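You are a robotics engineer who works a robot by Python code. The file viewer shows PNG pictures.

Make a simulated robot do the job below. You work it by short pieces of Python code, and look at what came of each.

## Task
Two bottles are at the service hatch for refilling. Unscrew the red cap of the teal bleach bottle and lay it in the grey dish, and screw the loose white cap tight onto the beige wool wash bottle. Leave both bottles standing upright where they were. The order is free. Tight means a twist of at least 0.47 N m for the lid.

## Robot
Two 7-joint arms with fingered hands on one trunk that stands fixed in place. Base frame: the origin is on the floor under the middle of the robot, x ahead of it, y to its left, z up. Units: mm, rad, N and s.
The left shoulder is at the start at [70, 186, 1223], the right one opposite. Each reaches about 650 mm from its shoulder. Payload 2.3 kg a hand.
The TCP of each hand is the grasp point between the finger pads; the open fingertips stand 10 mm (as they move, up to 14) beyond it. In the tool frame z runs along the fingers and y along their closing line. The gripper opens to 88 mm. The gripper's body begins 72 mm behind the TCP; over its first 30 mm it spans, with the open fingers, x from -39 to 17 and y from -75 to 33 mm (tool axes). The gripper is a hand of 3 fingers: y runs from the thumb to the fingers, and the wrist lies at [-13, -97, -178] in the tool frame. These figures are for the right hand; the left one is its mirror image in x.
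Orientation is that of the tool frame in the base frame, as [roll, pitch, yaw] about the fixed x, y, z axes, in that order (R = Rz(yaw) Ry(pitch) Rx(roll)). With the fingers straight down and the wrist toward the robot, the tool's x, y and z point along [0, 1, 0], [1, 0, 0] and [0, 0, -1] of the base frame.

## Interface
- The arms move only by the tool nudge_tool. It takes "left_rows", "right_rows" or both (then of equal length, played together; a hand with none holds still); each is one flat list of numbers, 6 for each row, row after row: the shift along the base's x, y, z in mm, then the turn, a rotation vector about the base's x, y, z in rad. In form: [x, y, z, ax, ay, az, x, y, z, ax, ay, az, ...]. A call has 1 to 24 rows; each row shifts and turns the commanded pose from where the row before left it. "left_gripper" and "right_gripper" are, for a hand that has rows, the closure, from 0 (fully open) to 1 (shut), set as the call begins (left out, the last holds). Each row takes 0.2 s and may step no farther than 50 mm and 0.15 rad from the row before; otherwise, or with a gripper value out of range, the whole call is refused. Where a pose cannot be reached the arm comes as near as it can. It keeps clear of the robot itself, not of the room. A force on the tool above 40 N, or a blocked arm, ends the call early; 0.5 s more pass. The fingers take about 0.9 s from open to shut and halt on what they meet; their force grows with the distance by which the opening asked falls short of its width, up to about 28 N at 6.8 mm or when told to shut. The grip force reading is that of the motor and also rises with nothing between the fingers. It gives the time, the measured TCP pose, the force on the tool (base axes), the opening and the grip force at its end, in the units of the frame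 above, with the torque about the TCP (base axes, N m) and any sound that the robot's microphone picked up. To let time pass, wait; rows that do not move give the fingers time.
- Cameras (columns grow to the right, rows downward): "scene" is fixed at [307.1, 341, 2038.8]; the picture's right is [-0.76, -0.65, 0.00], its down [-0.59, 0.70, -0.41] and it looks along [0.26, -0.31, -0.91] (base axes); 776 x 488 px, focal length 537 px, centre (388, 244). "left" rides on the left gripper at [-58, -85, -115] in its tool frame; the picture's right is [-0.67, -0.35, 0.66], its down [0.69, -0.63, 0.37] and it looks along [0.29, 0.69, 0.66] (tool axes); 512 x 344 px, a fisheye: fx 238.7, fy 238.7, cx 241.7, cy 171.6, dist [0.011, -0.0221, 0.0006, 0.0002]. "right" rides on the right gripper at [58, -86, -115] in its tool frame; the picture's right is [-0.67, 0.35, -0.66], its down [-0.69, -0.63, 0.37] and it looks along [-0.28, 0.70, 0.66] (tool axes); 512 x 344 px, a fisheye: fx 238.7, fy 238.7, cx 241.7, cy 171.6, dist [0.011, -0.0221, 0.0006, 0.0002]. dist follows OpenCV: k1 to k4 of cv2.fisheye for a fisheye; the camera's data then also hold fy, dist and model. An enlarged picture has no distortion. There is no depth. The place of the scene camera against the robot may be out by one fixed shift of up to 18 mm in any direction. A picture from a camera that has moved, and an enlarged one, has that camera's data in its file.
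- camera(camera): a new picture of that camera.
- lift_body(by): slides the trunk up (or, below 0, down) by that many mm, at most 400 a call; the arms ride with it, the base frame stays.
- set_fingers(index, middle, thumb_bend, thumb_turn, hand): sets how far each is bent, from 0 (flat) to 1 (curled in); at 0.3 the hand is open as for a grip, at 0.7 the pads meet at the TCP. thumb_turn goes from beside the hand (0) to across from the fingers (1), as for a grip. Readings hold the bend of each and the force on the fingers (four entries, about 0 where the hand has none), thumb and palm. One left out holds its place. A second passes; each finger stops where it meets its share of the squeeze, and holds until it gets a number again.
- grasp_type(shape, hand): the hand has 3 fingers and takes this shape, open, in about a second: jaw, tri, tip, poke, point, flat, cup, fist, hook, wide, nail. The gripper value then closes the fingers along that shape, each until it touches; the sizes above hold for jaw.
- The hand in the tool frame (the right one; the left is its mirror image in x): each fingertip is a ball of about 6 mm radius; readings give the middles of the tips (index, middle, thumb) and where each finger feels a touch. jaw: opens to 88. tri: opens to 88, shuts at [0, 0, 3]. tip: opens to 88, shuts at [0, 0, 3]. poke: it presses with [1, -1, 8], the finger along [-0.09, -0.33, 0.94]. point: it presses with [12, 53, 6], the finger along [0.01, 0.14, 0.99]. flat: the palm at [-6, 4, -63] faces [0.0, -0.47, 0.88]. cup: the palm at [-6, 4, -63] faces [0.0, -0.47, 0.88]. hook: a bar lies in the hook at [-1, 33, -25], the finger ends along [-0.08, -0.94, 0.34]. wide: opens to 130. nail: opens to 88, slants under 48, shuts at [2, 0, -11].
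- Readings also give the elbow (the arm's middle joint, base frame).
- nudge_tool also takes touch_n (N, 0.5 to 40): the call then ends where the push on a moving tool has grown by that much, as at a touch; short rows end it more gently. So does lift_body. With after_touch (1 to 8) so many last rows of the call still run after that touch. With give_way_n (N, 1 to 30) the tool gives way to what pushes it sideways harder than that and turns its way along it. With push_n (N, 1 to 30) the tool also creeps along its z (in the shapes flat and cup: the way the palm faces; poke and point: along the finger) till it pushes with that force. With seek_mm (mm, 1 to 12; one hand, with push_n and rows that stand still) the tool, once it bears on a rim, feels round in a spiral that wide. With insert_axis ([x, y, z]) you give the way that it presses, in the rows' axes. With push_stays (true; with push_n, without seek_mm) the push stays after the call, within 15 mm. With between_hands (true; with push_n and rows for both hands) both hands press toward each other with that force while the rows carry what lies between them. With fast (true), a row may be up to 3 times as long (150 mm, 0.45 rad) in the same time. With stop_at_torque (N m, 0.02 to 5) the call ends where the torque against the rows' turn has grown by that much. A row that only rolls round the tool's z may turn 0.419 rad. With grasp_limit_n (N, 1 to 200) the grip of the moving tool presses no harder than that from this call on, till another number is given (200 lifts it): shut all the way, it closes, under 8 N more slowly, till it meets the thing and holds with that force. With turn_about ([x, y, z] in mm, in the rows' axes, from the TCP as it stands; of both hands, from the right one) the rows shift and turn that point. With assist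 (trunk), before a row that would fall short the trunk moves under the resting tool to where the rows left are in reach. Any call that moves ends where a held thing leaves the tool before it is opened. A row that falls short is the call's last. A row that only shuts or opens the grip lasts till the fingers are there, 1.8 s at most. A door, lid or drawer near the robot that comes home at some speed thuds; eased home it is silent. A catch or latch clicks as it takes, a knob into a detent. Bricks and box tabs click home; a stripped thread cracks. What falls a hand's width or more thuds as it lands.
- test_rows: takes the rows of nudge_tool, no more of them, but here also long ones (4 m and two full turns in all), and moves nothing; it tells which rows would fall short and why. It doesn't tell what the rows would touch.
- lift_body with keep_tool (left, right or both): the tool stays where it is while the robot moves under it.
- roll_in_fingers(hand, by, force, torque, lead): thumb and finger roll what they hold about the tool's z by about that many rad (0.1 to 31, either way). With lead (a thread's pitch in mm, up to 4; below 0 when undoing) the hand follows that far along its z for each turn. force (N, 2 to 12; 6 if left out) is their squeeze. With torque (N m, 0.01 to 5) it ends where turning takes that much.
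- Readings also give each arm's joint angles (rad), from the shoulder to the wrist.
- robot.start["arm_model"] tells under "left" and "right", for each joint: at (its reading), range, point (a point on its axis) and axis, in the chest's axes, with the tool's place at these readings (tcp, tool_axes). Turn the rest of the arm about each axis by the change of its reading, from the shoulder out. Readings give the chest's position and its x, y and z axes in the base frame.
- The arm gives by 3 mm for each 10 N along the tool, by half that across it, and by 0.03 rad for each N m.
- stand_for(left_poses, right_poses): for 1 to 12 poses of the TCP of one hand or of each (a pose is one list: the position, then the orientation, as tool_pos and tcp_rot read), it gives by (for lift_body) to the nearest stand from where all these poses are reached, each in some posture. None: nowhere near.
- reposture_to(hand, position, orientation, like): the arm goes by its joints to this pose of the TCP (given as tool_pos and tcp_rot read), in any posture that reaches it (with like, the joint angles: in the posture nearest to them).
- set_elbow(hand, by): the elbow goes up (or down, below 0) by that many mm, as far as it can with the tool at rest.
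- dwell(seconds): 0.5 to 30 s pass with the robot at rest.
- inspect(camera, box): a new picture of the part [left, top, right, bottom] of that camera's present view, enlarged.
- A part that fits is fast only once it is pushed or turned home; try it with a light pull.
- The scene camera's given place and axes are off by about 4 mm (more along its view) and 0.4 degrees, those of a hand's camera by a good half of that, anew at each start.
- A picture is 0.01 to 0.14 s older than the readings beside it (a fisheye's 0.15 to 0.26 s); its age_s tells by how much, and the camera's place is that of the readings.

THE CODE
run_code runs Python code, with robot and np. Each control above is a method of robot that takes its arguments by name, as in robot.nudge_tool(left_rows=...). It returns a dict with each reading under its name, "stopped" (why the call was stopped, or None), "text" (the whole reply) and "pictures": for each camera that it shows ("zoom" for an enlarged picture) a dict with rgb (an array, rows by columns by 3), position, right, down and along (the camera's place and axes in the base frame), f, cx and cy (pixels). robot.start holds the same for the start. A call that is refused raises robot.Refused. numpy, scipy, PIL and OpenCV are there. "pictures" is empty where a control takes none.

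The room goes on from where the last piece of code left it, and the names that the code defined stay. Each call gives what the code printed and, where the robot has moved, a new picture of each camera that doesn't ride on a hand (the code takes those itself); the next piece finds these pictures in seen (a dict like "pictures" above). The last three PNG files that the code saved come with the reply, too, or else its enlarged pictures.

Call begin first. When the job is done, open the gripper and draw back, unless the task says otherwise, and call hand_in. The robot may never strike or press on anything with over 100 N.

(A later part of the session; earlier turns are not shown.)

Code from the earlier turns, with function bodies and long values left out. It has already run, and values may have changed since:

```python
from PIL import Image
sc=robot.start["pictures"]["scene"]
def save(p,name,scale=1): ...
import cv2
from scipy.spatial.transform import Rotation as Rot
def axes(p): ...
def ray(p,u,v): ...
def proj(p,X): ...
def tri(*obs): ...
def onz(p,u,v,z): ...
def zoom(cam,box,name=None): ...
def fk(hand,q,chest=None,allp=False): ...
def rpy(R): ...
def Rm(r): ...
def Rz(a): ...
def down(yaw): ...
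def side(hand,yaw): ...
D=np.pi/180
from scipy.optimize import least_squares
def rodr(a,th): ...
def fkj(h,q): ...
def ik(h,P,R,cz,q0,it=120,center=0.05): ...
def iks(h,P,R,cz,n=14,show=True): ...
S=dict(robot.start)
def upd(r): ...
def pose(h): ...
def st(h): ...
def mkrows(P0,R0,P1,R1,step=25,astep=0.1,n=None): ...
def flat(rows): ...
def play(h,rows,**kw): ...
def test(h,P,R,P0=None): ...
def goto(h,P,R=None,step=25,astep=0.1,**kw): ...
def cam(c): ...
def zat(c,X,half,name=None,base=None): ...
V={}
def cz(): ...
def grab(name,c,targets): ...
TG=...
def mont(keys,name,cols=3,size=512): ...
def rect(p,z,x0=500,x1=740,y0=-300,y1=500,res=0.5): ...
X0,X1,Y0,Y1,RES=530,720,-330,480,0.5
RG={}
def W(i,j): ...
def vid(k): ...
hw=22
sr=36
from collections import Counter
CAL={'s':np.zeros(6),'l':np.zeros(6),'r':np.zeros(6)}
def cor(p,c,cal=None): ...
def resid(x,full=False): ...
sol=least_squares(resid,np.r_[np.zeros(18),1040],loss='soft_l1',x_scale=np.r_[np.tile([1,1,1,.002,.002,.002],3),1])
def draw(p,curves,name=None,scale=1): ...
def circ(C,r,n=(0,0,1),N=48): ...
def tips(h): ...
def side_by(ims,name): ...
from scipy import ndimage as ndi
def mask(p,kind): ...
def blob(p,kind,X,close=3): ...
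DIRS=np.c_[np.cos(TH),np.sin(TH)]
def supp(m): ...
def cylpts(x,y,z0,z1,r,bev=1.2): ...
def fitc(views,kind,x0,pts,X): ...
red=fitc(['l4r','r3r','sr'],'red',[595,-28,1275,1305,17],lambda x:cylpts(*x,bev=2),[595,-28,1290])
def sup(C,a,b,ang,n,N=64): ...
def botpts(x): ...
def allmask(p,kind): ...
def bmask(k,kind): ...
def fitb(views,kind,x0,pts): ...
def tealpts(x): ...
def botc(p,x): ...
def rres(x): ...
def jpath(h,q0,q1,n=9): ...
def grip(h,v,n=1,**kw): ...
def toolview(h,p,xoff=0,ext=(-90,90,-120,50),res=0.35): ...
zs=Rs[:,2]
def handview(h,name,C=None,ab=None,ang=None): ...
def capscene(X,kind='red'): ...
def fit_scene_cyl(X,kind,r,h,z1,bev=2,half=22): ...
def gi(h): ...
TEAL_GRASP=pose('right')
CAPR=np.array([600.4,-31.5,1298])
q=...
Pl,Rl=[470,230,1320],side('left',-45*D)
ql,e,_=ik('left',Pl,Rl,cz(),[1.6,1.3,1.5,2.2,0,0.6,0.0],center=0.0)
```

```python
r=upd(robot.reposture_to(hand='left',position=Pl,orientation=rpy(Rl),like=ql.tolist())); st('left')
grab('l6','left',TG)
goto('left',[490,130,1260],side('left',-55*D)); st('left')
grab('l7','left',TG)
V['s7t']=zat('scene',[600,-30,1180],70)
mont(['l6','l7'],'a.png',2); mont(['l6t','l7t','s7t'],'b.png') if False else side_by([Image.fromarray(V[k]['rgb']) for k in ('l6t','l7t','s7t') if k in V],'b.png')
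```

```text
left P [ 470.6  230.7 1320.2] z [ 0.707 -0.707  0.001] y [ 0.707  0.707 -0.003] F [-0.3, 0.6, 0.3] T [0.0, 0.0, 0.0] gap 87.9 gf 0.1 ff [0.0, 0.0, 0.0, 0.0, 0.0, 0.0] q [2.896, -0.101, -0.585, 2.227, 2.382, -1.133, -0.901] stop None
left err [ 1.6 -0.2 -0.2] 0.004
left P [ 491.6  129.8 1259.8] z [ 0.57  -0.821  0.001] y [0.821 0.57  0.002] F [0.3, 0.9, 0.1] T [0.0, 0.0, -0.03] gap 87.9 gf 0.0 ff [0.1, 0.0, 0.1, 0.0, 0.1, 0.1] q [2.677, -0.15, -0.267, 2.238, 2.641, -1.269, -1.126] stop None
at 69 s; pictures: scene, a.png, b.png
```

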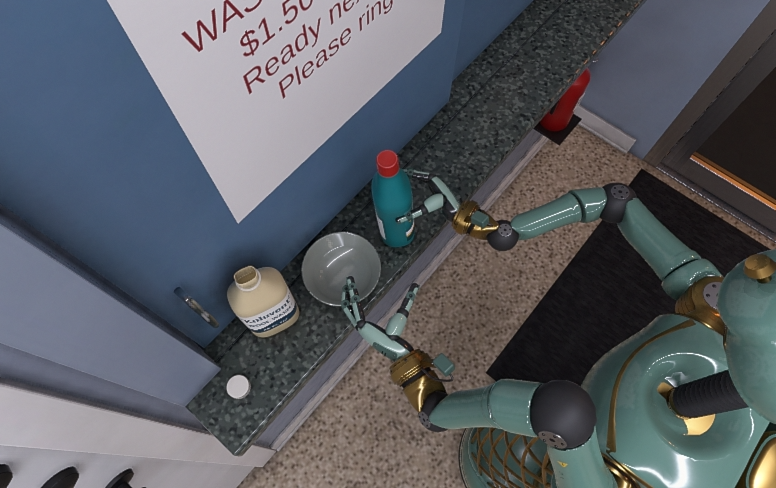

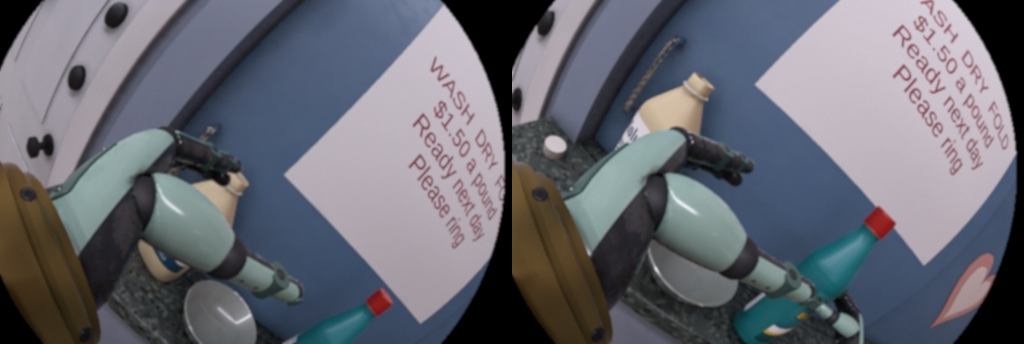

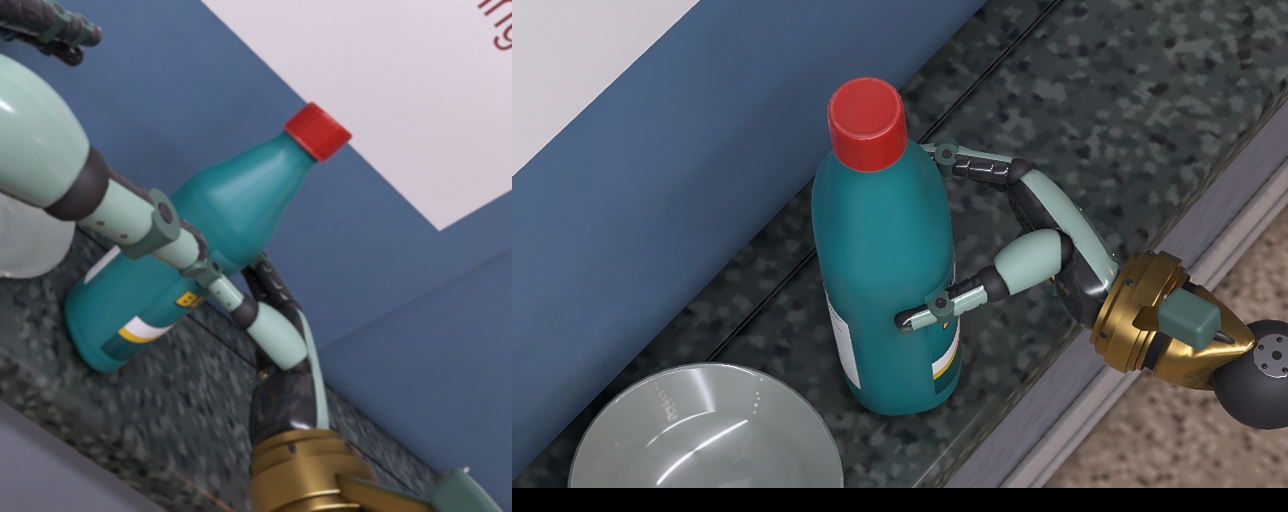

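```python
def build_tracks():
    keys=[k for k in V if V[k].get('model')!='fisheye' and k[-1] in 'dwcefbt' and len(k)>=2 and k not in('lz','rz','s7t')]
    for k in keys:
        if k in RG: continue
        im=rect(V[k],1040,X0,X1,Y0,Y1,RES).astype(np.float32)
        g=im.mean(2); valid=(im.sum(2)>0); sat=im.max(2)-im.min(2)
        ok=valid&(cv2.GaussianBlur(g,(0,0),3)<105)&(cv2.GaussianBlur(sat,(0,0),3)<20)
        RG[k]=(cv2.GaussianBlur(g,(0,0),1.5)-cv2.GaussianBlur(g,(0,0),10),cv2.erode(ok.astype(np.uint8),np.ones((49,49),np.uint8)))
    tracks=[]
    for i in range(hw+sr,RG[keys[0]][0].shape[0]-hw-8,30):
      for j in range(hw+sr,RG[keys[0]][0].shape[1]-hw-sr,30):
        ks=[k for k in keys if RG[k][1][i,j]]
        if len(set(map(vid,ks)))<3: continue
        refs=[k for k in ks if k[0]=='s'] or ks
        ref=refs[0]; T=RG[ref][0][i-hw:i+hw+1,j-hw:j+hw+1]
        tr={vid(ref):(ref,proj(V[ref],W(i,j))[0],1.0)}
        for k in ks:
            if vid(k)==vid(ref): continue
            Im=RG[k][0][i-hw-sr:i+hw+sr+1,j-hw-sr:j+hw+sr+1]
            c=cv2.matchTemplate(Im,T,cv2.TM_CCOEFF_NORMED); a,b=np.unravel_index(c.argmax(),c.shape)
            if c[a,b]<0.78 or a in(0,c.shape[0]-1) or b in (0,c.shape[1]-1): continue
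            da=0.5*(c[a-1,b]-c[a+1,b])/(c[a-1,b]-2*c[a,b]+c[a+1,b]); db=0.5*(c[a,b-1]-c[a,b+1])/(c[a,b-1]-2*c[a,b]+c[a,b+1])
            if vid(k) not in tr or tr[vid(k)][2]<c[a,b]: tr[vid(k)]=(k,proj(V[k],W(i+a+da-sr,j+b+db-sr))[0],c[a,b])
        if len(tr)>=3: tracks.append(tr)
    return tracks
tracks=build_tracks();print(len(tracks),Counter(v for t in tracks for v in t))
print([k for k in V if k[:2] in('r4','r5','r6','l6','l7')])
side_by([Image.fromarray(V[k]['rgb']) for k in ('r4r','r5r','r6r')],'a.png')
side_by([Image.fromarray(V[k]['rgb']) for k in ('l7w','l7n','l6n') if k in V],'b.png')
```

```text
236 Counter({'l4': 173, 's': 169, 'r1': 148, 'r3': 141, 'r2': 105, 'l5': 92, 'l1': 88, 'l7': 84, 'r5': 71, 'r4': 68, 'l3': 50, 'l6': 33, 'l2': 26})
['r4', 'r4t', 'r4b', 'r4e', 'r4r', 'r4n', 'r5', 'r5t', 'r5b', 'r5e', 'r5r', 'r5n', 'r5f', 'r6', 'r6r', 'l6', 'l6d', 'l6b', 'l6w', 'l6c', 'l6r', 'l6n', 'l7', 'l7t', 'l7d', 'l7b', 'l7w', 'l7c', 'l7r', 'l7n', 'l7f']
at 69 s; pictures: a.png, b.png
```

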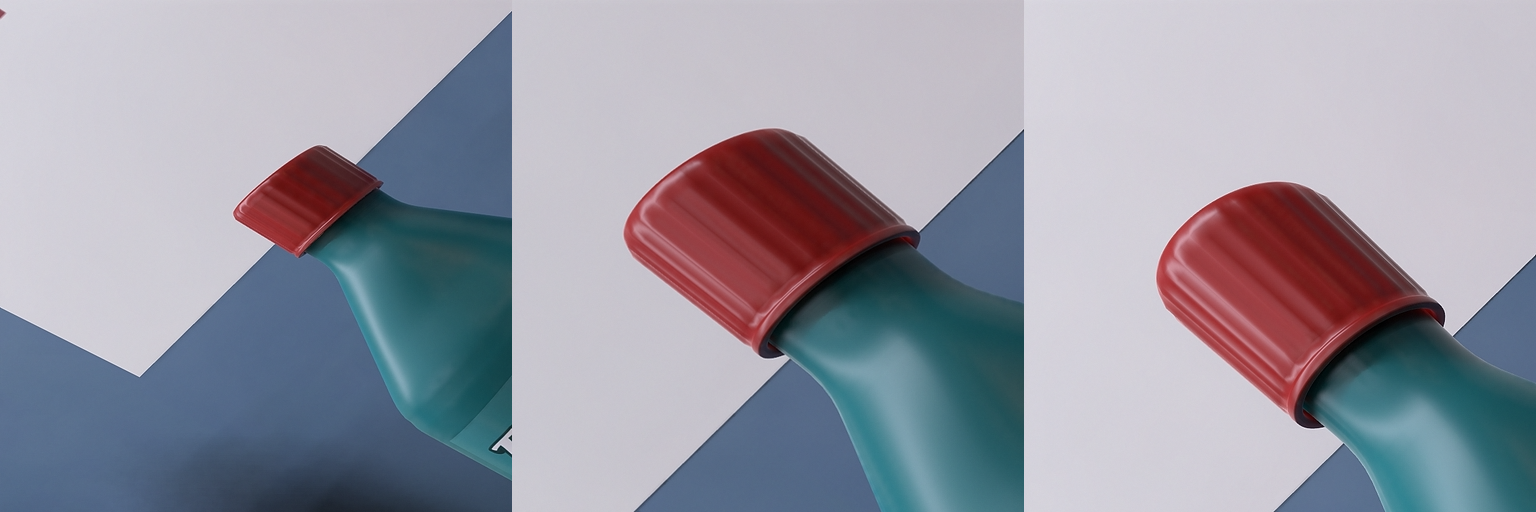

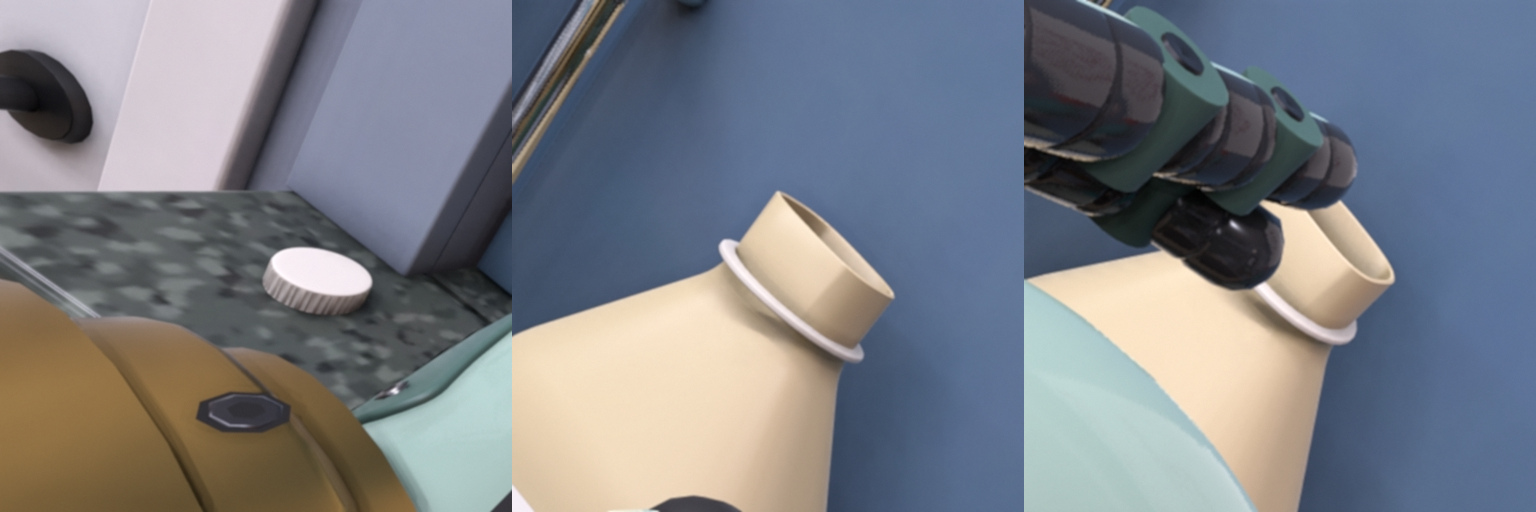

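```python
obs=[(ti,k,uv) for ti,t in enumerate(tracks) for (k,uv,c) in t.values()]
ti_=np.array([o[0] for o in obs]); 
Aall=np.array([axes(V[o[1]]) for o in obs]); Oall=np.array([V[o[1]]['position'] for o in obs])
dc=np.array([[(o[2][0]-V[o[1]]['cx'])/V[o[1]]['f'],(o[2][1]-V[o[1]]['cy'])/V[o[1]]['f'],1] for o in obs])
ci=np.array(['slr'.index(o[1][0]) for o in obs])
vids=sorted(set(vid(o[1]) for o in obs));vi=np.array([vids.index(vid(o[1])) for o in obs]);cnt=np.bincount(vi)
capviews=['l4r','r3r','sr','r4r','r5r','r6r']
caps=[supp(blob(V[k],'red',[600,-31,1296])) for k in capviews]
def resid2(x,full=False):
    c=x[:18].reshape(3,6); z=x[18]
    Rr=Rot.from_rotvec(c[:,3:]).as_matrix()[ci]
    d=np.einsum('nji,nj->ni',Aall,np.einsum('nij,nj->ni',Rr,dc)); o=Oall+np.einsum('nji,nj->ni',Aall,c[ci,:3])
    Pw=o+d*((z-o[:,2])/d[:,2])[:,None]
    m=np.stack([np.bincount(ti_,Pw[:,a])/np.bincount(ti_) for a in (0,1)],1)
    r=(Pw[:,:2]-m[ti_])
    cal=dict(zip('slr',c)); Pm=cylpts(*x[19:24],bev=2)
    rc=[((proj(cor(V[k],k,cal),Pm)@DIRS.T).max(0)-s)*np.linalg.norm(np.array([600,-31,1296])-V[k]['position'])/V[k]['f']*(np.dot(np.array([600,-31,1296])-V[k]['position'],V[k]['along'])/np.linalg.norm(np.array([600,-31,1296])-V[k]['position']))**1.5 for k,s in zip(capviews,caps)]
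    if full: return r,rc
    w=np.abs(d[:,2])/np.linalg.norm(d,axis=1)*np.sqrt(20/cnt[vi])
    sig=np.array([[12,12,12,.007,.007,.007],[2,2,4,.004,.004,.004],[2,2,4,.004,.004,.004]])
    return np.r_[(r*w[:,None]).ravel()/0.8,np.concatenate(rc)/1.2,(c/sig).ravel()]
sol=least_squares(resid2,np.r_[sol.x[:19],red],loss='soft_l1',x_scale=np.r_[np.tile([1,1,1,.002,.002,.002],3),np.ones(6)])
print(sol.x[:18].reshape(3,6),sol.x[18:]); r_,rc=resid2(sol.x,True);print('rms',np.sqrt((r_**2).mean()),[round(float(np.sqrt((a**2).mean())),2) for a in rc])
for i,v in enumerate(vids): print(v,cnt[i],np.median(r_[vi==i],0))
CAL_OLD={k:v.copy() for k,v in CAL.items()}
for i,c in enumerate('slr'): CAL[c]=sol.x[6*i:6*i+6]
ZC=sol.x[18];red=sol.x[19:24]
wh=fitc(['l1w','l5w','sw'],'white',[611,394,1043,1058,20],lambda x:cylpts(*x),[611,394,1055])
be=fitb(['l5b','l1b','sb'],'beige',[658,258,50,30,68*D,3.3,1190,0,18,1270],botpts)
```

```text
[[ 3.167 -8.439 -1.749 -0.007  0.002  0.003]
 [ 0.407 -1.479  8.148 -0.    -0.005 -0.   ]
 [ 4.456  0.777  1.699 -0.    -0.     0.002]] [1043.716  599.424  -29.284 1282.7   1309.81    17.3  ]
rms 1.020813812671932 [0.84, 1.01, 0.41, 0.62, 1.99, 1.32]
l1 88 [0.92  0.539]
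l2 26 [-0.735 -0.73 ]
l3 50 [ 0.366 -1.443]
l4 173 [-0.487  0.549]
l5 92 [-0.683  0.197]
l6 33 [-0.092  0.054]
l7 84 [ 0.611 -0.062]
r1 148 [1.023 1.185]
r2 105 [ 0.323 -0.503]
r3 141 [-1.022 -0.69 ]
r4 68 [-0.286 -0.554]
r5 71 [-0.029  0.166]
s 169 [-0.02  -0.029]
[ 610.864  391.987 1046.367 1062.412   19.879] [0.89, 0.92, 0.36]
[ 658.089  257.018   47.537   34.336    1.205    3.072 1194.863    0.      16.492 1273.356] 69.02071715368712 [0.64, 0.46, 0.49]
at 69 s; pictures: none, as the robot has not moved
```

```python
FT=np.array([[465,-235,1200],[510,-280,1200],[565,-5,1180],[590,-140,1180],[438,-142,1268.]])
ftuv=proj(cor(sc,'s',CAL_OLD),FT)
def resid3(x):
    return np.r_[resid2(x),((proj(cor(sc,'s',{'s':x[:6]}),FT)-ftuv)*900/537).ravel()/0.5]
sol=least_squares(resid3,sol.x,loss='soft_l1',x_scale=np.r_[np.tile([1,1,1,.002,.002,.002],3),np.ones(6)])
print(sol.x[:18].reshape(3,6),sol.x[18:]); r_,rc=resid2(sol.x,True);print('rms',np.sqrt((r_**2).mean()),[round(float(np.sqrt((a**2).mean())),2) for a in rc])
for i,c in enumerate('slr'): CAL[c]=sol.x[6*i:6*i+6]
ZC=sol.x[18];red=sol.x[19:24]
wh=fitc(['l1w','l5w','sw'],'white',[611,394,1043,1058,20],lambda x:cylpts(*x),[611,394,1055])
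be=fitb(['l5b','l1b','sb'],'beige',[658,258,50,30,68*D,3.3,1190,0,18,1270],botpts)
te=fitb(['l4t','st','lz'],'teal',[600,-31,45,30,120*D,3.3,1190,0,17,1310],tealpts)
TEALM=np.vstack([sup([0,0,0],38.6,28,0,3),sup([0,0,6],42.6,32,0,3),sup([0,0,160],42.6,32,0,3),cylpts(0,0,239,266.2,17.4,2)])
def fitpose(model,data,x0,yaw):
    def pts(x): return model@(Rot.from_rotvec([x[3],x[4],0]).as_matrix()@Rz(yaw)).T+x[:3]
    def res(x):
        Pm=pts(x);c=Pm.mean(0);return np.concatenate([((proj(p,Pm)@DIRS.T).max(0)-s)*np.linalg.norm(c-p['position'])/p['f'] for p,s in data])
    s=least_squares(res,x0,loss='soft_l1',f_scale=0.7,x_scale=[1,1,1,.01,.01])
    print('base',s.x[:3],'tilt deg',s.x[3:]/D,[round(float(np.median(np.abs(a))),2) for a in res(s.x).reshape(len(data),-1)]);return s.x
def tealmask(p):
    im=np.asarray(p['rgb']).astype(int);R_,G,B=im[...,0],im[...,1],im[...,2]
    m=((G>R_*1.9+8)&(B<G*1.3))|mask(p,'red');m=ndi.binary_opening(m,iterations=3);lab,n=ndi.label(m);s=ndi.sum(m,lab,range(1,n+1))
    return np.isin(lab,1+np.nonzero(s>500)[0])
x=fitpose(TEALM,[(cor(V[k],k),supp(tealmask(V[k]))) for k in ('l4t','st')],[600,-30,1044,0,0],137*D)
x=fitpose(TEALM,[(cor(V[k],k),supp(tealmask(V[k]))) for k in ('l7t','s7t')],[600,-30,1050,0,0],137*D)
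```

```text
[[ 4.384 -9.626 -3.391 -0.008  0.002  0.003]
 [ 0.643 -1.344  7.469 -0.    -0.005 -0.   ]
 [ 4.388  0.52   1.176 -0.001 -0.     0.002]] [1044.215  598.748  -29.553 1283.105 1310.097   17.293]
rms 1.0441940106690661 [1.0, 0.95, 0.62, 0.58, 1.98, 1.23]
[ 610.355  391.843 1046.466 1062.388   19.917] [0.92, 0.84, 0.22]
[ 657.642  256.678   47.616   34.619    1.203    3.07  1194.696   -0.      16.502 1273.601] 68.92222564894823 [0.64, 0.48, 0.46]
[ 598.448  -28.634   44.066   33.162    2.431    2.725 1214.783    0.      16.535 1310.832] 139.2785324617965 [0.81, 1.31, 1.06]
base [ 598.092  -28.62  1044.362] tilt deg [0.067 0.33 ] [0.6, 0.68]
base [ 595.097  -36.614 1050.232] tilt deg [-3.187  3.256] [0.31, 0.31]
at 69 s; pictures: none, as the robot has not moved
```

```python
play('right',[[-0.7,0.7,0,2.4*D/3,-2.2*D/3,0]]*3+[[0]*6]*2); gi('right')
for i in range(10):
    play('right',[[0,0,-1.5,0,0,0]]+[[0]*6]*3); print(S['right_tool_pos'],S['right_mean force'],S['right_ft_torque'])
    if S['right_mean force'][2]>-0.8: break
p=zat('scene',[600,-30,1180],70); pl=zat('left',[600,-30,1180],100)
x=fitpose(TEALM,[(cor(p,'s'),supp(tealmask(p))),(cor(pl,'l'),supp(tealmask(pl)))],[600,-30,1050,0,0],137*D)
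side_by([Image.fromarray(a['rgb']) for a in (pl,p)],'a.png')
```

```text
right gap 80.5 gf 28.5 ff [15.4, 9.7, 0.1, 0.0, 26.3, 0.1] touch [[2.7, 40.8, 3.4], [-10.9, 41.2, 6.1], [-1.0, -42.8, -10.9]] meanF [-0.41, 0.12, -6.19] T [-0.03, 0.01, 0.02] None
[597.7, -33.9, 1186.2] [0.24, 0.15, -6.36] [-0.02, 0.0, 0.02]
[595.6, -33.9, 1185.5] [0.25, 0.27, -6.69] [-0.02, 0.07, 0.01]
[596.2, -31.9, 1183.0] [0.0, -0.19, -6.52] [-0.03, 0.0, -0.03]
[595.7, -33.1, 1182.8] [-0.15, -0.06, -5.67] [-0.04, 0.02, 0.03]
[596.3, -34.3, 1182.0] [-0.02, -1.26, -2.16] [-0.1, -0.01, -0.05]
[595.1, -34.6, 1180.3] [-0.19, -1.71, 1.02] [-0.08, -0.04, -0.03]
base [ 596.585  -30.361 1044.798] tilt deg [-0.347  0.774] [0.41, 0.29]
at 75 s; pictures: scene, a.png
```

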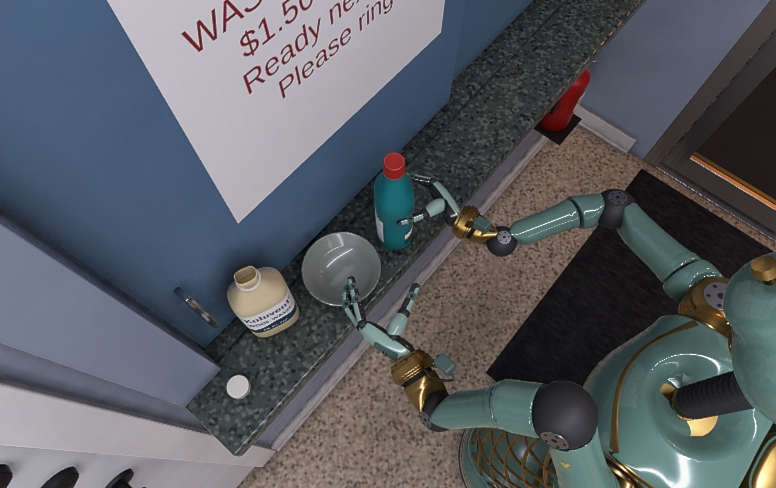

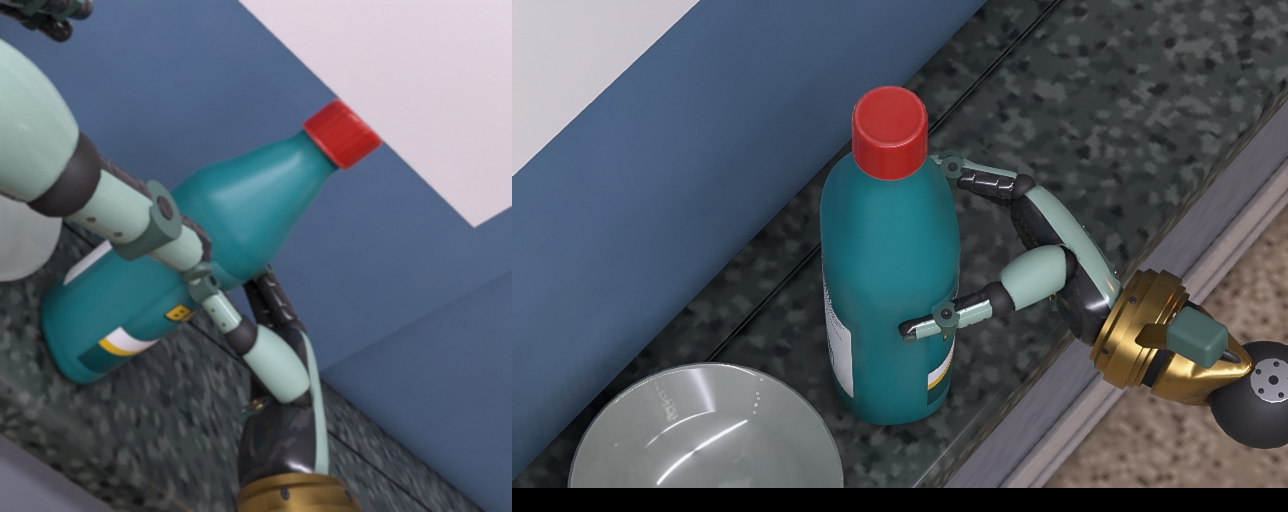

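```python
grip('right',0.3); grip('right',0.15); grip('right',0.0); gi('right')
c0,_=fit_scene_cyl([598,-30,1296],'red',17.4,27,1310.1);print(c0)
TB=np.array([c0[0],c0[1],1138.]); Rs=side('right',47*D)
goto('right',TB+1*zs+[0,0,42],Rs,step=5); goto('right',TB+1*zs,Rs,step=10); st('right')
grip('right',0.17); gi('right')
for f in (4,10,200):
    r=grip('right',1.0,n=3,grasp_limit_n=f); gi('right'); print(S['right_tool_pos'],fit_scene_cyl([598,-30,1296],'red',17.4,27,1310.1))
upd(robot.dwell(seconds=3)); gi('right'); print(S['right_fingertips'],S['right_bend'])
handview('right','a.png',TB,(42.6,32),137*D);
```

```text
right gap 129.8 gf 0.0 ff [0.1, 0.1, 0.1, 0.1, 0.0, 0.0] touch [[5.2, 39.0, -14.0], [-8.7, 42.4, 4.1], [0.9, -41.2, -13.4]] meanF [0.0, 0.42, -0.18] T [0.01, 0.0, 0.0] None
[599.672 -29.121]
right err [-0.3  1.6 -0.3] 0.005
right err [ 0.4 -0.6  0.9] 0.002
right P [ 600.8  -29.  1138.9] z [ 0.683  0.73  -0.002] y [ 0.73  -0.683 -0.001] F [-0.7, 0.1, 0.4] T [0.01, 0.01, 0.0] gap 129.9 gf 0.1 ff [0.0, 0.1, 0.1, 0.0, 0.0, 0.0] q [1.262, 0.433, 1.602, 1.452, -0.384, 0.866, 0.173] stop None
right gap 108.1 gf 0.0 ff [0.1, 0.1, 0.0, 0.0, 0.0, 0.1] touch [[5.2, 39.0, -14.0], [-8.7, 42.4, 4.1], [0.9, -41.2, -13.4]] meanF [0.06, -0.09, 0.0] T [-0.03, 0.01, 0.02] None
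right gap 87.4 gf 4.2 ff [7.6, 1.3, 0.0, 0.0, 6.3, 0.0] touch [[6.3, 35.3, -19.5], [-9.2, 38.3, 2.0], [-0.8, -47.5, -0.1]] meanF [0.39, -0.91, 0.08] T [0.01, -0.01, 0.01] None
[602.1, -32.5, 1138.3] (array([599.165, -28.276]), np.float64(0.3555059798709868))
right gap 84.6 gf 9.6 ff [6.9, 5.1, 0.1, 0.1, 12.8, 0.0] touch [[5.8, 36.7, -18.7], [-8.8, 40.3, 2.3], [1.0, -43.4, -14.9]] meanF [-0.65, -1.28, 0.18] T [0.01, 0.01, -0.03] None
[600.2, -30.1, 1137.6] (array([600.629, -27.297]), np.float64(0.36675765710015673))
right gap 77.6 gf 28.1 ff [26.0, 13.0, 0.1, 0.0, 39.0, 0.1] touch [[6.3, 36.1, -18.6], [-9.1, 39.9, 3.2], [1.3, -43.3, -8.9]] meanF [-1.7, -0.11, -0.01] T [0.0, 0.02, 0.04] None
[600.1, -29.9, 1137.8] (array([603.974, -25.784]), np.float64(0.3899279000863628))
right gap 77.7 gf 27.5 ff [26.1, 13.1, 0.0, 0.1, 40.6, 0.0] touch [[6.6, 37.4, -18.3], [-9.4, 40.9, 3.0], [0.5, -44.3, -11.5]] meanF [-2.1, 0.12, -0.01] T [0.09, 0.01, 0.06] None
[[5.6, 46.3, 3.6], [-8.6, 43.9, 2.4], [1.3, -49.3, 1.4]] [0.33, 0.36, 0.37, 0.97]
at 89 s; pictures: scene, a.png
```

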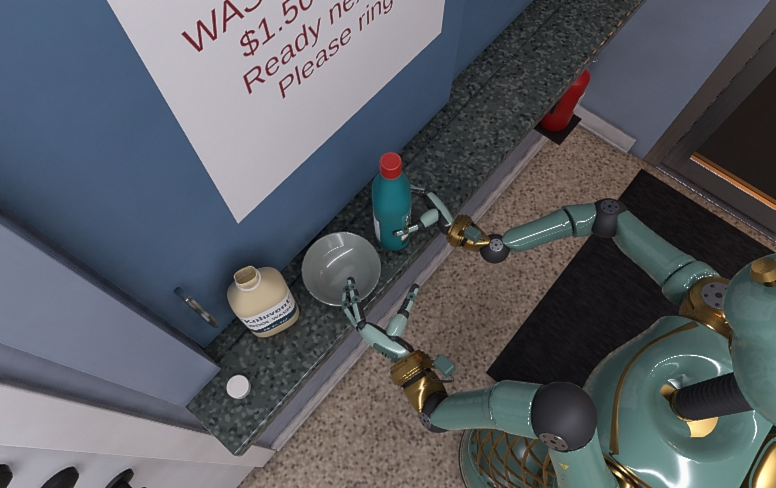

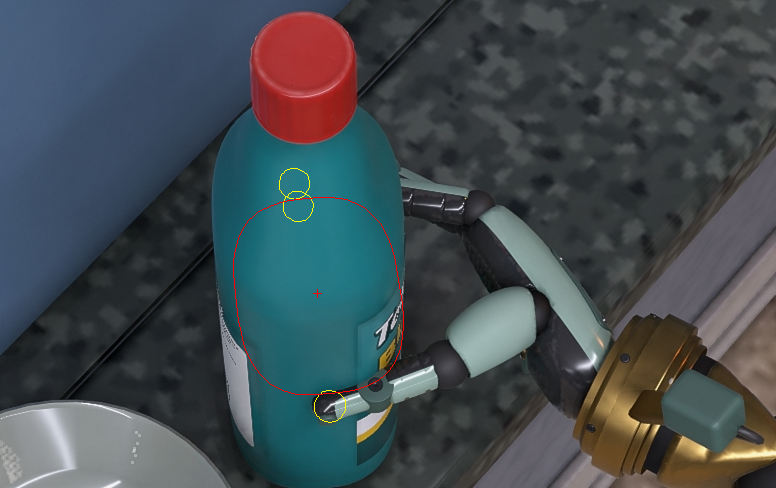

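```python
def upd(r):
    for h in('left','right'):
        if h+'_tool_pos' in r: S.pop(h+'_touch',None); S.pop(h+'_mean force',None)
    for k,v in r.items():
        if k not in('pictures',): S[k]=v
    return r
play('right',[list(-2*zs)+[0,0,0]]+[[0]*6]*3); gi('right'); print(fit_scene_cyl([598,-30,1296],'red',17.4,27,1310.1))
q=np.array(S['left_joint angles'])
for P,yaw in (([480,150,1300],-70),([470,120,1300],-80),([460,90,1300],-85),([440,120,1300],-90)):
    print(P,yaw)
    qa,e,pts=ik('left',P,side('left',yaw*D),cz(),q,center=0.05);print(' same',qa,round(e,1),pts[3].round())
    qa,e,pts=ik('left',P,side('left',yaw*D),cz(),[1.6,1.0,1.5,1.9,0,0.3,0.0],center=0.0);print(' want',qa,round(e,1),pts[3].round())
```

```text
right gap 77.9 gf 28.0 ff [26.6, 13.0, 0.1, 0.1, 40.5, 0.0] touch [[7.3, 36.9, -18.1], [-8.4, 41.3, 3.0], [1.1, -44.0, -11.3]] meanF [-1.83, 0.01, 0.24] T [0.06, 0.03, 0.06] None
(array([601.324, -27.211]), np.float64(0.35612620079274104))
[480, 150, 1300] -70
 same [ 2.755  0.155 -0.33   1.985  2.058 -1.15  -0.936] 0.0 [ 178.  229. 1427.]
 want [ 2.284  1.254  1.002  1.984  0.509  0.1   -0.271] 0.0 [ 149.  398. 1276.]
[470, 120, 1300] -80
 same [ 2.727  0.221 -0.236  1.911  1.893 -1.151 -0.89 ] 0.0 [ 183.  242. 1421.]
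 want [ 2.235  1.181  1.024  1.911  0.293 -0.089 -0.041] 0.0 [ 163.  390. 1282.]
[460, 90, 1300] -85
 same [ 2.727  0.246 -0.131  1.921  1.852 -1.107 -0.907] 0.0 [ 183.  245. 1420.]
 want [ 2.145  1.128  1.125  1.92   0.277 -0.1   -0.025] 0.0 [ 177.  384. 1282.]
[440, 120, 1300] -90
 same [ 2.725  0.27  -0.279  1.874  1.685 -1.288 -0.811] 0.0 [ 182.  253. 1418.]
 want [ 2.227  1.234  1.04   1.873  0.132 -0.34   0.099] 0.0 [ 155.  396. 1275.]
at 90 s; pictures: scene, 240_zoom.png
```

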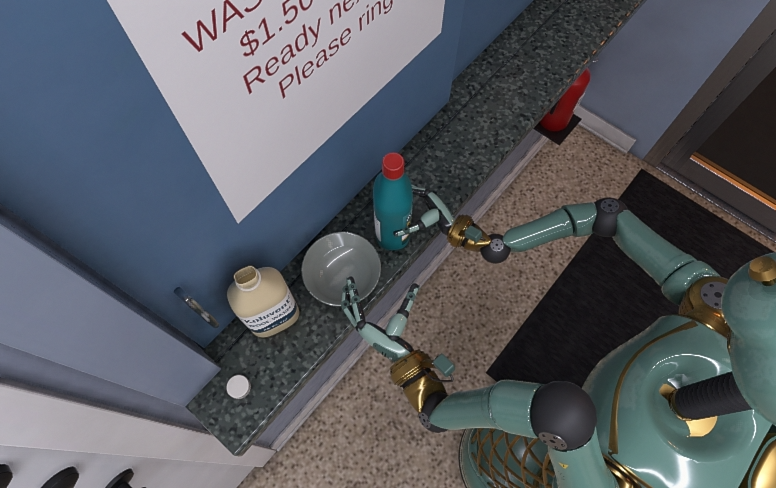

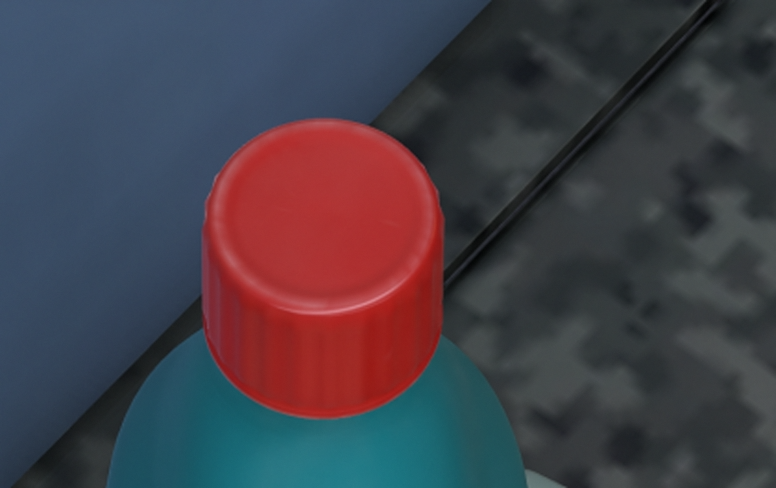

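```python
goto('left',[440,130,1300],side('left',-95*D)); st('left')
r=upd(robot.set_elbow(hand='left',by=-190)); st('left'); print(S['left_elbow'],S['chest position'])
```

```text
left err [-1.3 -2.5  0.2] 0.008
left P [ 438.7  127.5 1300.2] z [-0.08  -0.997 -0.003] y [ 0.997 -0.08  -0.003] F [0.3, -1.1, -0.2] T [0.04, -0.02, 0.0] gap 87.9 gf 0.0 ff [0.1, 0.1, 0.0, 0.1, 0.1, 0.0] q [2.637, 0.147, -0.426, 1.787, 1.716, -1.531, -0.738] stop None
left P [ 439.6  128.2 1300.7] z [-0.082 -0.997  0.002] y [ 0.997 -0.082 -0.002] F [0.9, 0.4, 0.4] T [0.01, -0.03, -0.01] gap 87.9 gf 0.1 ff [0.1, 0.1, 0.1, 0.0, 0.1, 0.1] q [2.194, 1.227, 1.073, 1.777, 0.122, -0.504, 0.106] stop None
[151.8, 396.6, 1274.4] [7.2, 0.3, 1227.4]
at 95 s; pictures: scene
```

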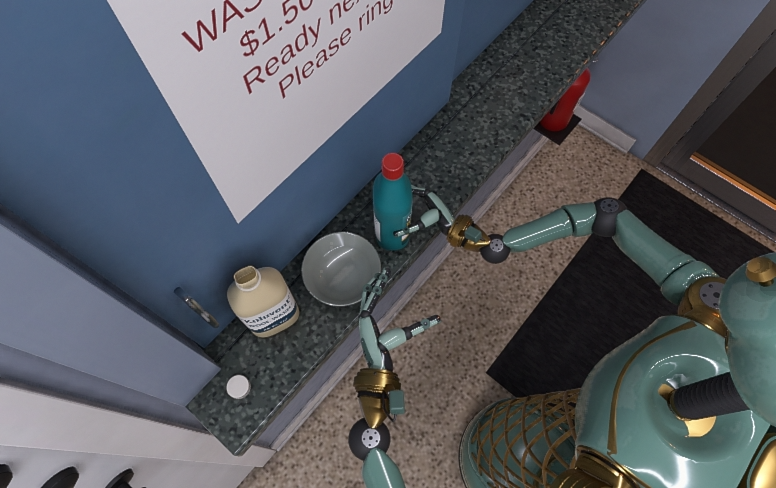

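```python
CAPR=np.array([601.3,-27.2,1298.]); R0=side('left',-82*D)
goto('left',CAPR-70*R0[:,2],R0); st('left')
V['l8']=cam('left')
goto('left',CAPR-2.5*R0[:,2],R0,step=12); st('left')
def turnrows(a,n,dz=0): return [[0,0,dz/n,0,0,a/n]]*n
print(robot.test_rows(left_rows=flat(turnrows(72*D,12)))['text'])
p=zat('scene',CAPR+[0,20,0],50);pc=cor(p,'s')
draw(p,[(pc,circ(t,6,t-p['position']),'yellow') for t in tips('left')]+[(pc,[pose('left')[0]],'yellow'),(pc,circ(CAPR,17.4),'white')],'a.png')
p=zat('left',CAPR,80);pc=cor(p,'l')
draw(p,[(pc,circ(t,6,t-p['position']),'yellow') for t in tips('left')]+[(pc,[pose('left')[0]],'yellow'),(pc,circ(CAPR+[0,0,12],17.4),'white'),(pc,circ(CAPR+[0,0,-15],17.4),'white')],'b.png',1.5);
```

```text
left err [-1.2  0.3 -1.2] 0.003
left P [ 590.4   42.4 1296.8] z [ 0.138 -0.99  -0.002] y [ 0.99   0.138 -0.002] F [-0.7, -0.2, -0.5] T [-0.03, 0.01, -0.02] gap 87.9 gf 0.0 ff [0.0, 0.1, 0.1, 0.1, 0.1, 0.0] q [1.883, 0.56, 1.262, 1.117, 0.318, -0.272, -0.026] stop None
left err [-0.8  0.5  1.3] 0.005
left P [ 600.2  -24.2 1299.3] z [ 0.136 -0.991 -0.003] y [ 0.991  0.136 -0.002] F [0.2, 0.3, 0.1] T [0.01, 0.04, 0.01] gap 87.9 gf 0.0 ff [0.0, 0.0, 0.0, 0.0, 0.0, 0.0] q [1.854, 0.335, 1.286, 0.977, 0.337, -0.185, -0.017] stop None
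every row is in reach
left fingertips at the last pose, as now bent (base frame): [[612.0, 23.0, 1304.0], [613.0, 24.0, 1290.0], [593.0, -75.0, 1298.0]]
at 99 s; pictures: scene, a.png, b.png
```

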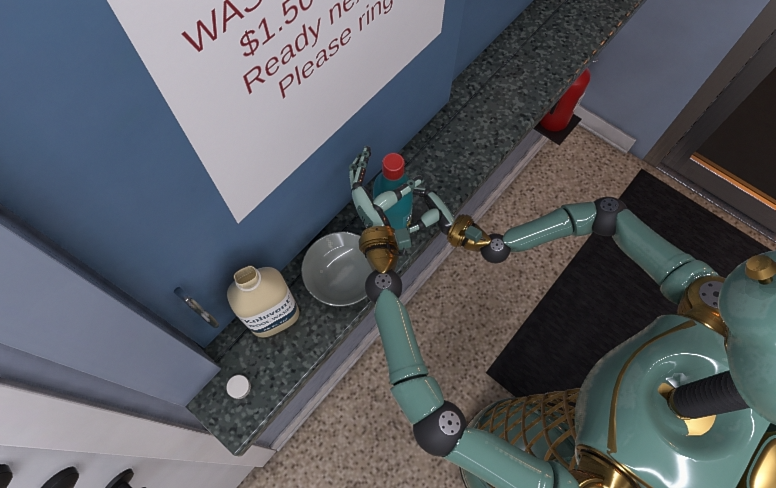

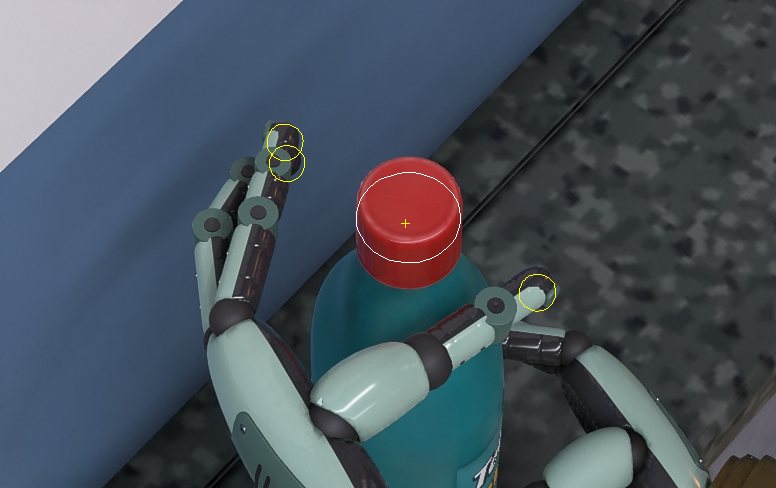

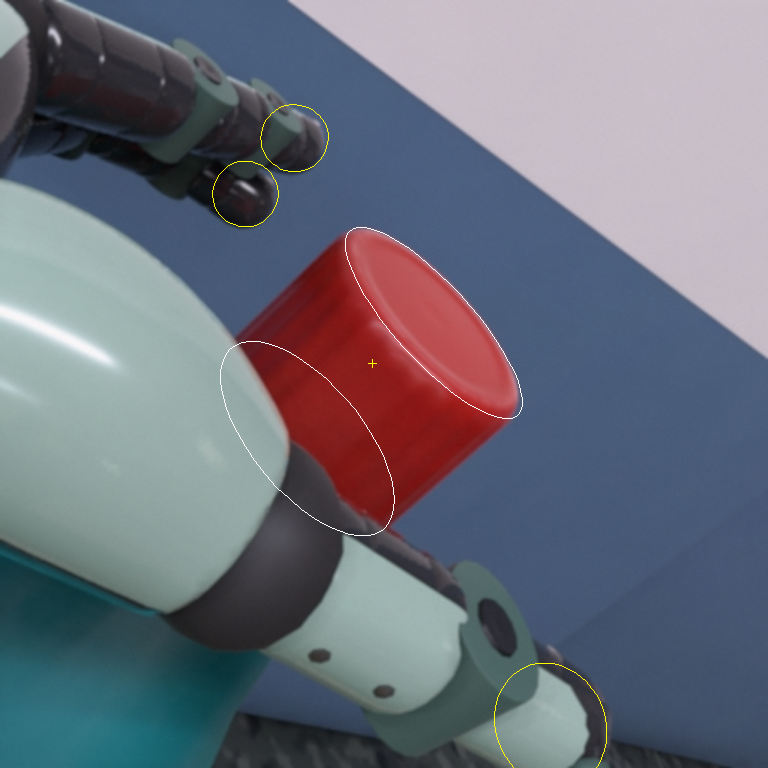

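```python
def turn(h,a,C,n=None,dz=0,extra=(),**kw):
    if n is None:n=max(1,int(np.ceil(abs(a)/0.1)))
    P,R=pose(h)
    return upd(robot.nudge_tool(**{h+'_rows':flat(turnrows(a,n,dz)+list(extra))},turn_about=[float(v) for v in np.r_[np.array(C)[:2]-P[:2],0]],**kw))
turn('left',35*D,CAPR,touch_n=5); st('left'); gi('right')
turn('left',33*D,CAPR,touch_n=5); st('left'); gi('right'); print(S['left_elbow'])
zat('scene',[480,-40,1270],110,'a.png'); save(cam('right'),'b.png',1.5)
```

```text
left P [ 599.6  -25.3 1298.5] z [ 0.682 -0.731 -0.006] y [0.731 0.682 0.003] F [0.7, -0.2, 0.9] T [-0.02, -0.04, -0.03] gap 87.9 gf 0.0 ff [0.2, 0.0, 0.0, 0.0, 0.0, 0.0] q [1.847, 0.251, 1.442, 1.403, 0.26, 0.958, 0.012] stop None
right gap 78.9 gf 28.3 ff [29.3, 11.9, 0.0, 0.0, 41.3, 0.0] touch [[5.7, 34.9, -17.4], [-8.8, 38.7, 3.9], [0.9, -45.0, -11.9]] meanF None T [0.06, -0.1, 0.05] None
left P [ 598.7  -28.7 1296.8] z [ 0.97  -0.244 -0.005] y [0.244 0.97  0.002] F [-0.5, -0.2, -0.3] T [0.0, -0.01, 0.04] gap 87.9 gf 0.1 ff [0.0, 0.1, 0.0, 0.1, 0.0, 0.0] q [1.84, -0.288, 1.405, 0.815, 0.351, 1.482, -0.005] stop None
right gap 78.9 gf 27.7 ff [29.1, 11.9, 0.0, 0.0, 41.3, 0.1] touch [[6.0, 35.2, -16.8], [-9.3, 38.7, 4.6], [0.7, -44.8, -12.2]] meanF None T [-0.01, -0.08, -0.01] None
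[275.6, 99.4, 1278.6]
at 104 s; pictures: scene, a.png, b.png
```

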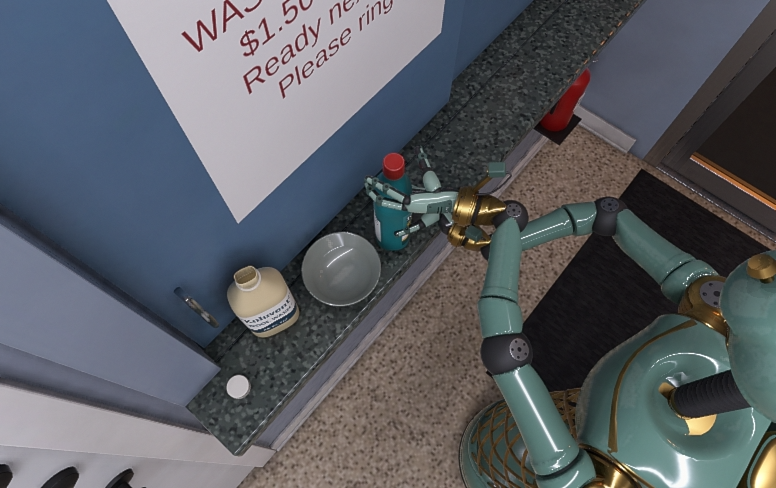

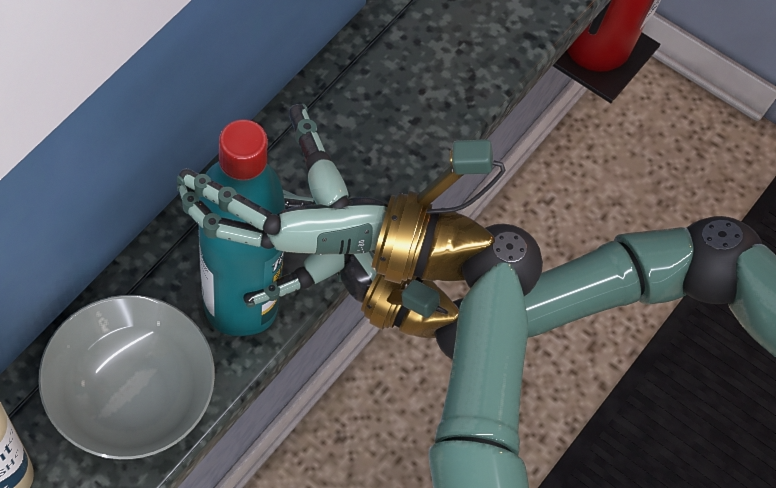

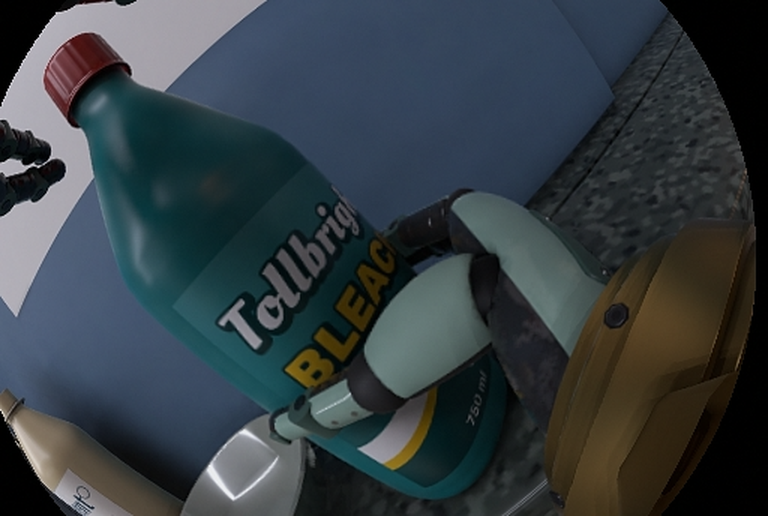

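```python
turn('left',-68*D,CAPR); st('left')
def yawof(h):
    z=pose(h)[1][:,2];return np.arctan2(z[1],z[0])/D
grip('left',0.45); grip('left',1.0,n=2,grasp_limit_n=5); gi('left'); grip('left',1.0,n=3,grasp_limit_n=200); gi('left'); gi('right'); print(S['left_fingertips'],S['left_tool_pos'])
handview('left','a.png');
for i in range(4):
    turn('left',3*D,CAPR,n=2,extra=[[0]*6]*2); print(round(yawof('left'),1),S['left_tool_pos']); gi('left'); gi('right')
handview('left','b.png');
```

```text
left P [ 599.1  -24.2 1298.9] z [ 0.142 -0.99   0.002] y [0.99  0.142 0.003] F [0.5, 0.7, -0.2] T [0.01, -0.01, -0.02] gap 87.9 gf 0.1 ff [0.1, 0.1, 0.0, 0.1, 0.1, 0.1] q [1.838, 0.353, 1.325, 1.007, 0.297, -0.157, -0.009] stop None
left gap 31.7 gf 4.7 ff [3.4, 1.5, 0.0, 0.0, 4.0, 0.0] touch [[-4.8, 17.5, 2.5], [9.2, 16.9, 1.5], [-0.1, -17.9, 2.8]] meanF [0.36, -0.09, 0.06] T [0.01, 0.02, -0.01] None
left gap 24.3 gf 27.7 ff [18.4, 9.0, 0.0, 0.1, 26.7, 0.0] touch [[-8.3, 17.0, 3.1], [9.8, 17.7, 2.0], [-0.9, -17.1, 2.8]] meanF [0.7, -0.59, 0.04] T [0.02, 0.13, 0.02] None
right gap 78.4 gf 28.0 ff [23.5, 12.5, 0.0, 0.0, 38.5, 0.1] touch [[6.0, 36.1, -17.5], [-9.4, 39.6, 4.5], [0.9, -44.2, -13.1]] meanF [-1.55, 0.57, -0.17] T [-0.03, -0.08, 0.02] None
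[[-8.4, 19.7, 3.0], [8.4, 20.9, 3.1], [-0.8, -20.2, 2.1]] [598.6, -24.8, 1297.8]
-79.3 [599.4, -24.8, 1297.1]
left gap 24.2 gf 27.9 ff [19.3, 9.2, 0.0, 0.1, 27.2, 0.0] touch [[-8.4, 17.7, 3.6], [8.5, 17.4, 2.9], [-0.9, -17.3, 1.5]] meanF [0.48, -0.53, -0.48] T [-0.01, 0.13, -0.17] None
right gap 78.4 gf 28.2 ff [23.7, 12.4, 0.0, 0.0, 37.9, 0.0] touch [[7.3, 36.3, -16.2], [-8.4, 39.8, 4.4], [0.5, -43.5, -13.5]] meanF [0.11, 0.81, -0.15] T [-0.05, -0.12, 0.12] None
-76.4 [598.7, -24.5, 1298.6]
left gap 24.2 gf 27.8 ff [20.1, 10.3, 0.0, 0.0, 27.2, 0.0] touch [[-7.8, 17.2, 4.1], [9.1, 18.4, 1.8], [0.0, -17.1, 1.8]] meanF [0.83, -1.31, -1.15] T [-0.04, 0.11, -0.32] None
right gap 78.5 gf 28.0 ff [22.9, 12.4, 0.1, 0.0, 37.6, 0.0] touch [[6.3, 36.4, -16.2], [-8.5, 39.0, 3.4], [0.3, -43.8, -12.2]] meanF [-0.2, 1.29, 0.98] T [-0.11, -0.19, 0.3] None
-73.8 [599.7, -25.5, 1298.0]
left gap 24.1 gf 27.8 ff [19.8, 8.7, 0.0, 0.0, 28.2, 0.0] touch [[-7.8, 16.9, 3.7], [9.5, 18.2, 4.7], [-1.1, -16.9, 1.5]] meanF [0.67, -0.58, -0.5] T [-0.02, 0.11, -0.28] None
right gap 78.5 gf 28.1 ff [23.5, 12.2, 0.0, 0.0, 36.5, 0.0] touch [[6.3, 36.0, -15.8], [-9.1, 40.5, 4.5], [1.1, -44.2, -13.1]] meanF [-0.03, 0.17, 1.44] T [-0.09, -0.11, 0.26] None
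-70.8 [598.5, -25.0, 1298.0]
left gap 23.9 gf 27.6 ff [18.8, 9.5, 0.1, 0.1, 27.7, 0.0] touch [[-5.7, 18.3, 4.2], [9.0, 18.2, 3.7], [0.0, -16.9, 2.2]] meanF [0.0, -0.81, -2.15] T [0.0, 0.0, -0.36] None
right gap 78.5 gf 28.4 ff [22.9, 12.3, 0.0, 0.0, 37.3, 0.0] touch [[5.5, 35.9, -15.9], [-9.1, 40.7, 3.9], [0.6, -43.3, -13.4]] meanF [-0.02, 0.42, 0.99] T [-0.09, -0.16, 0.38] None
at 116 s; pictures: scene, a.png, b.png
```

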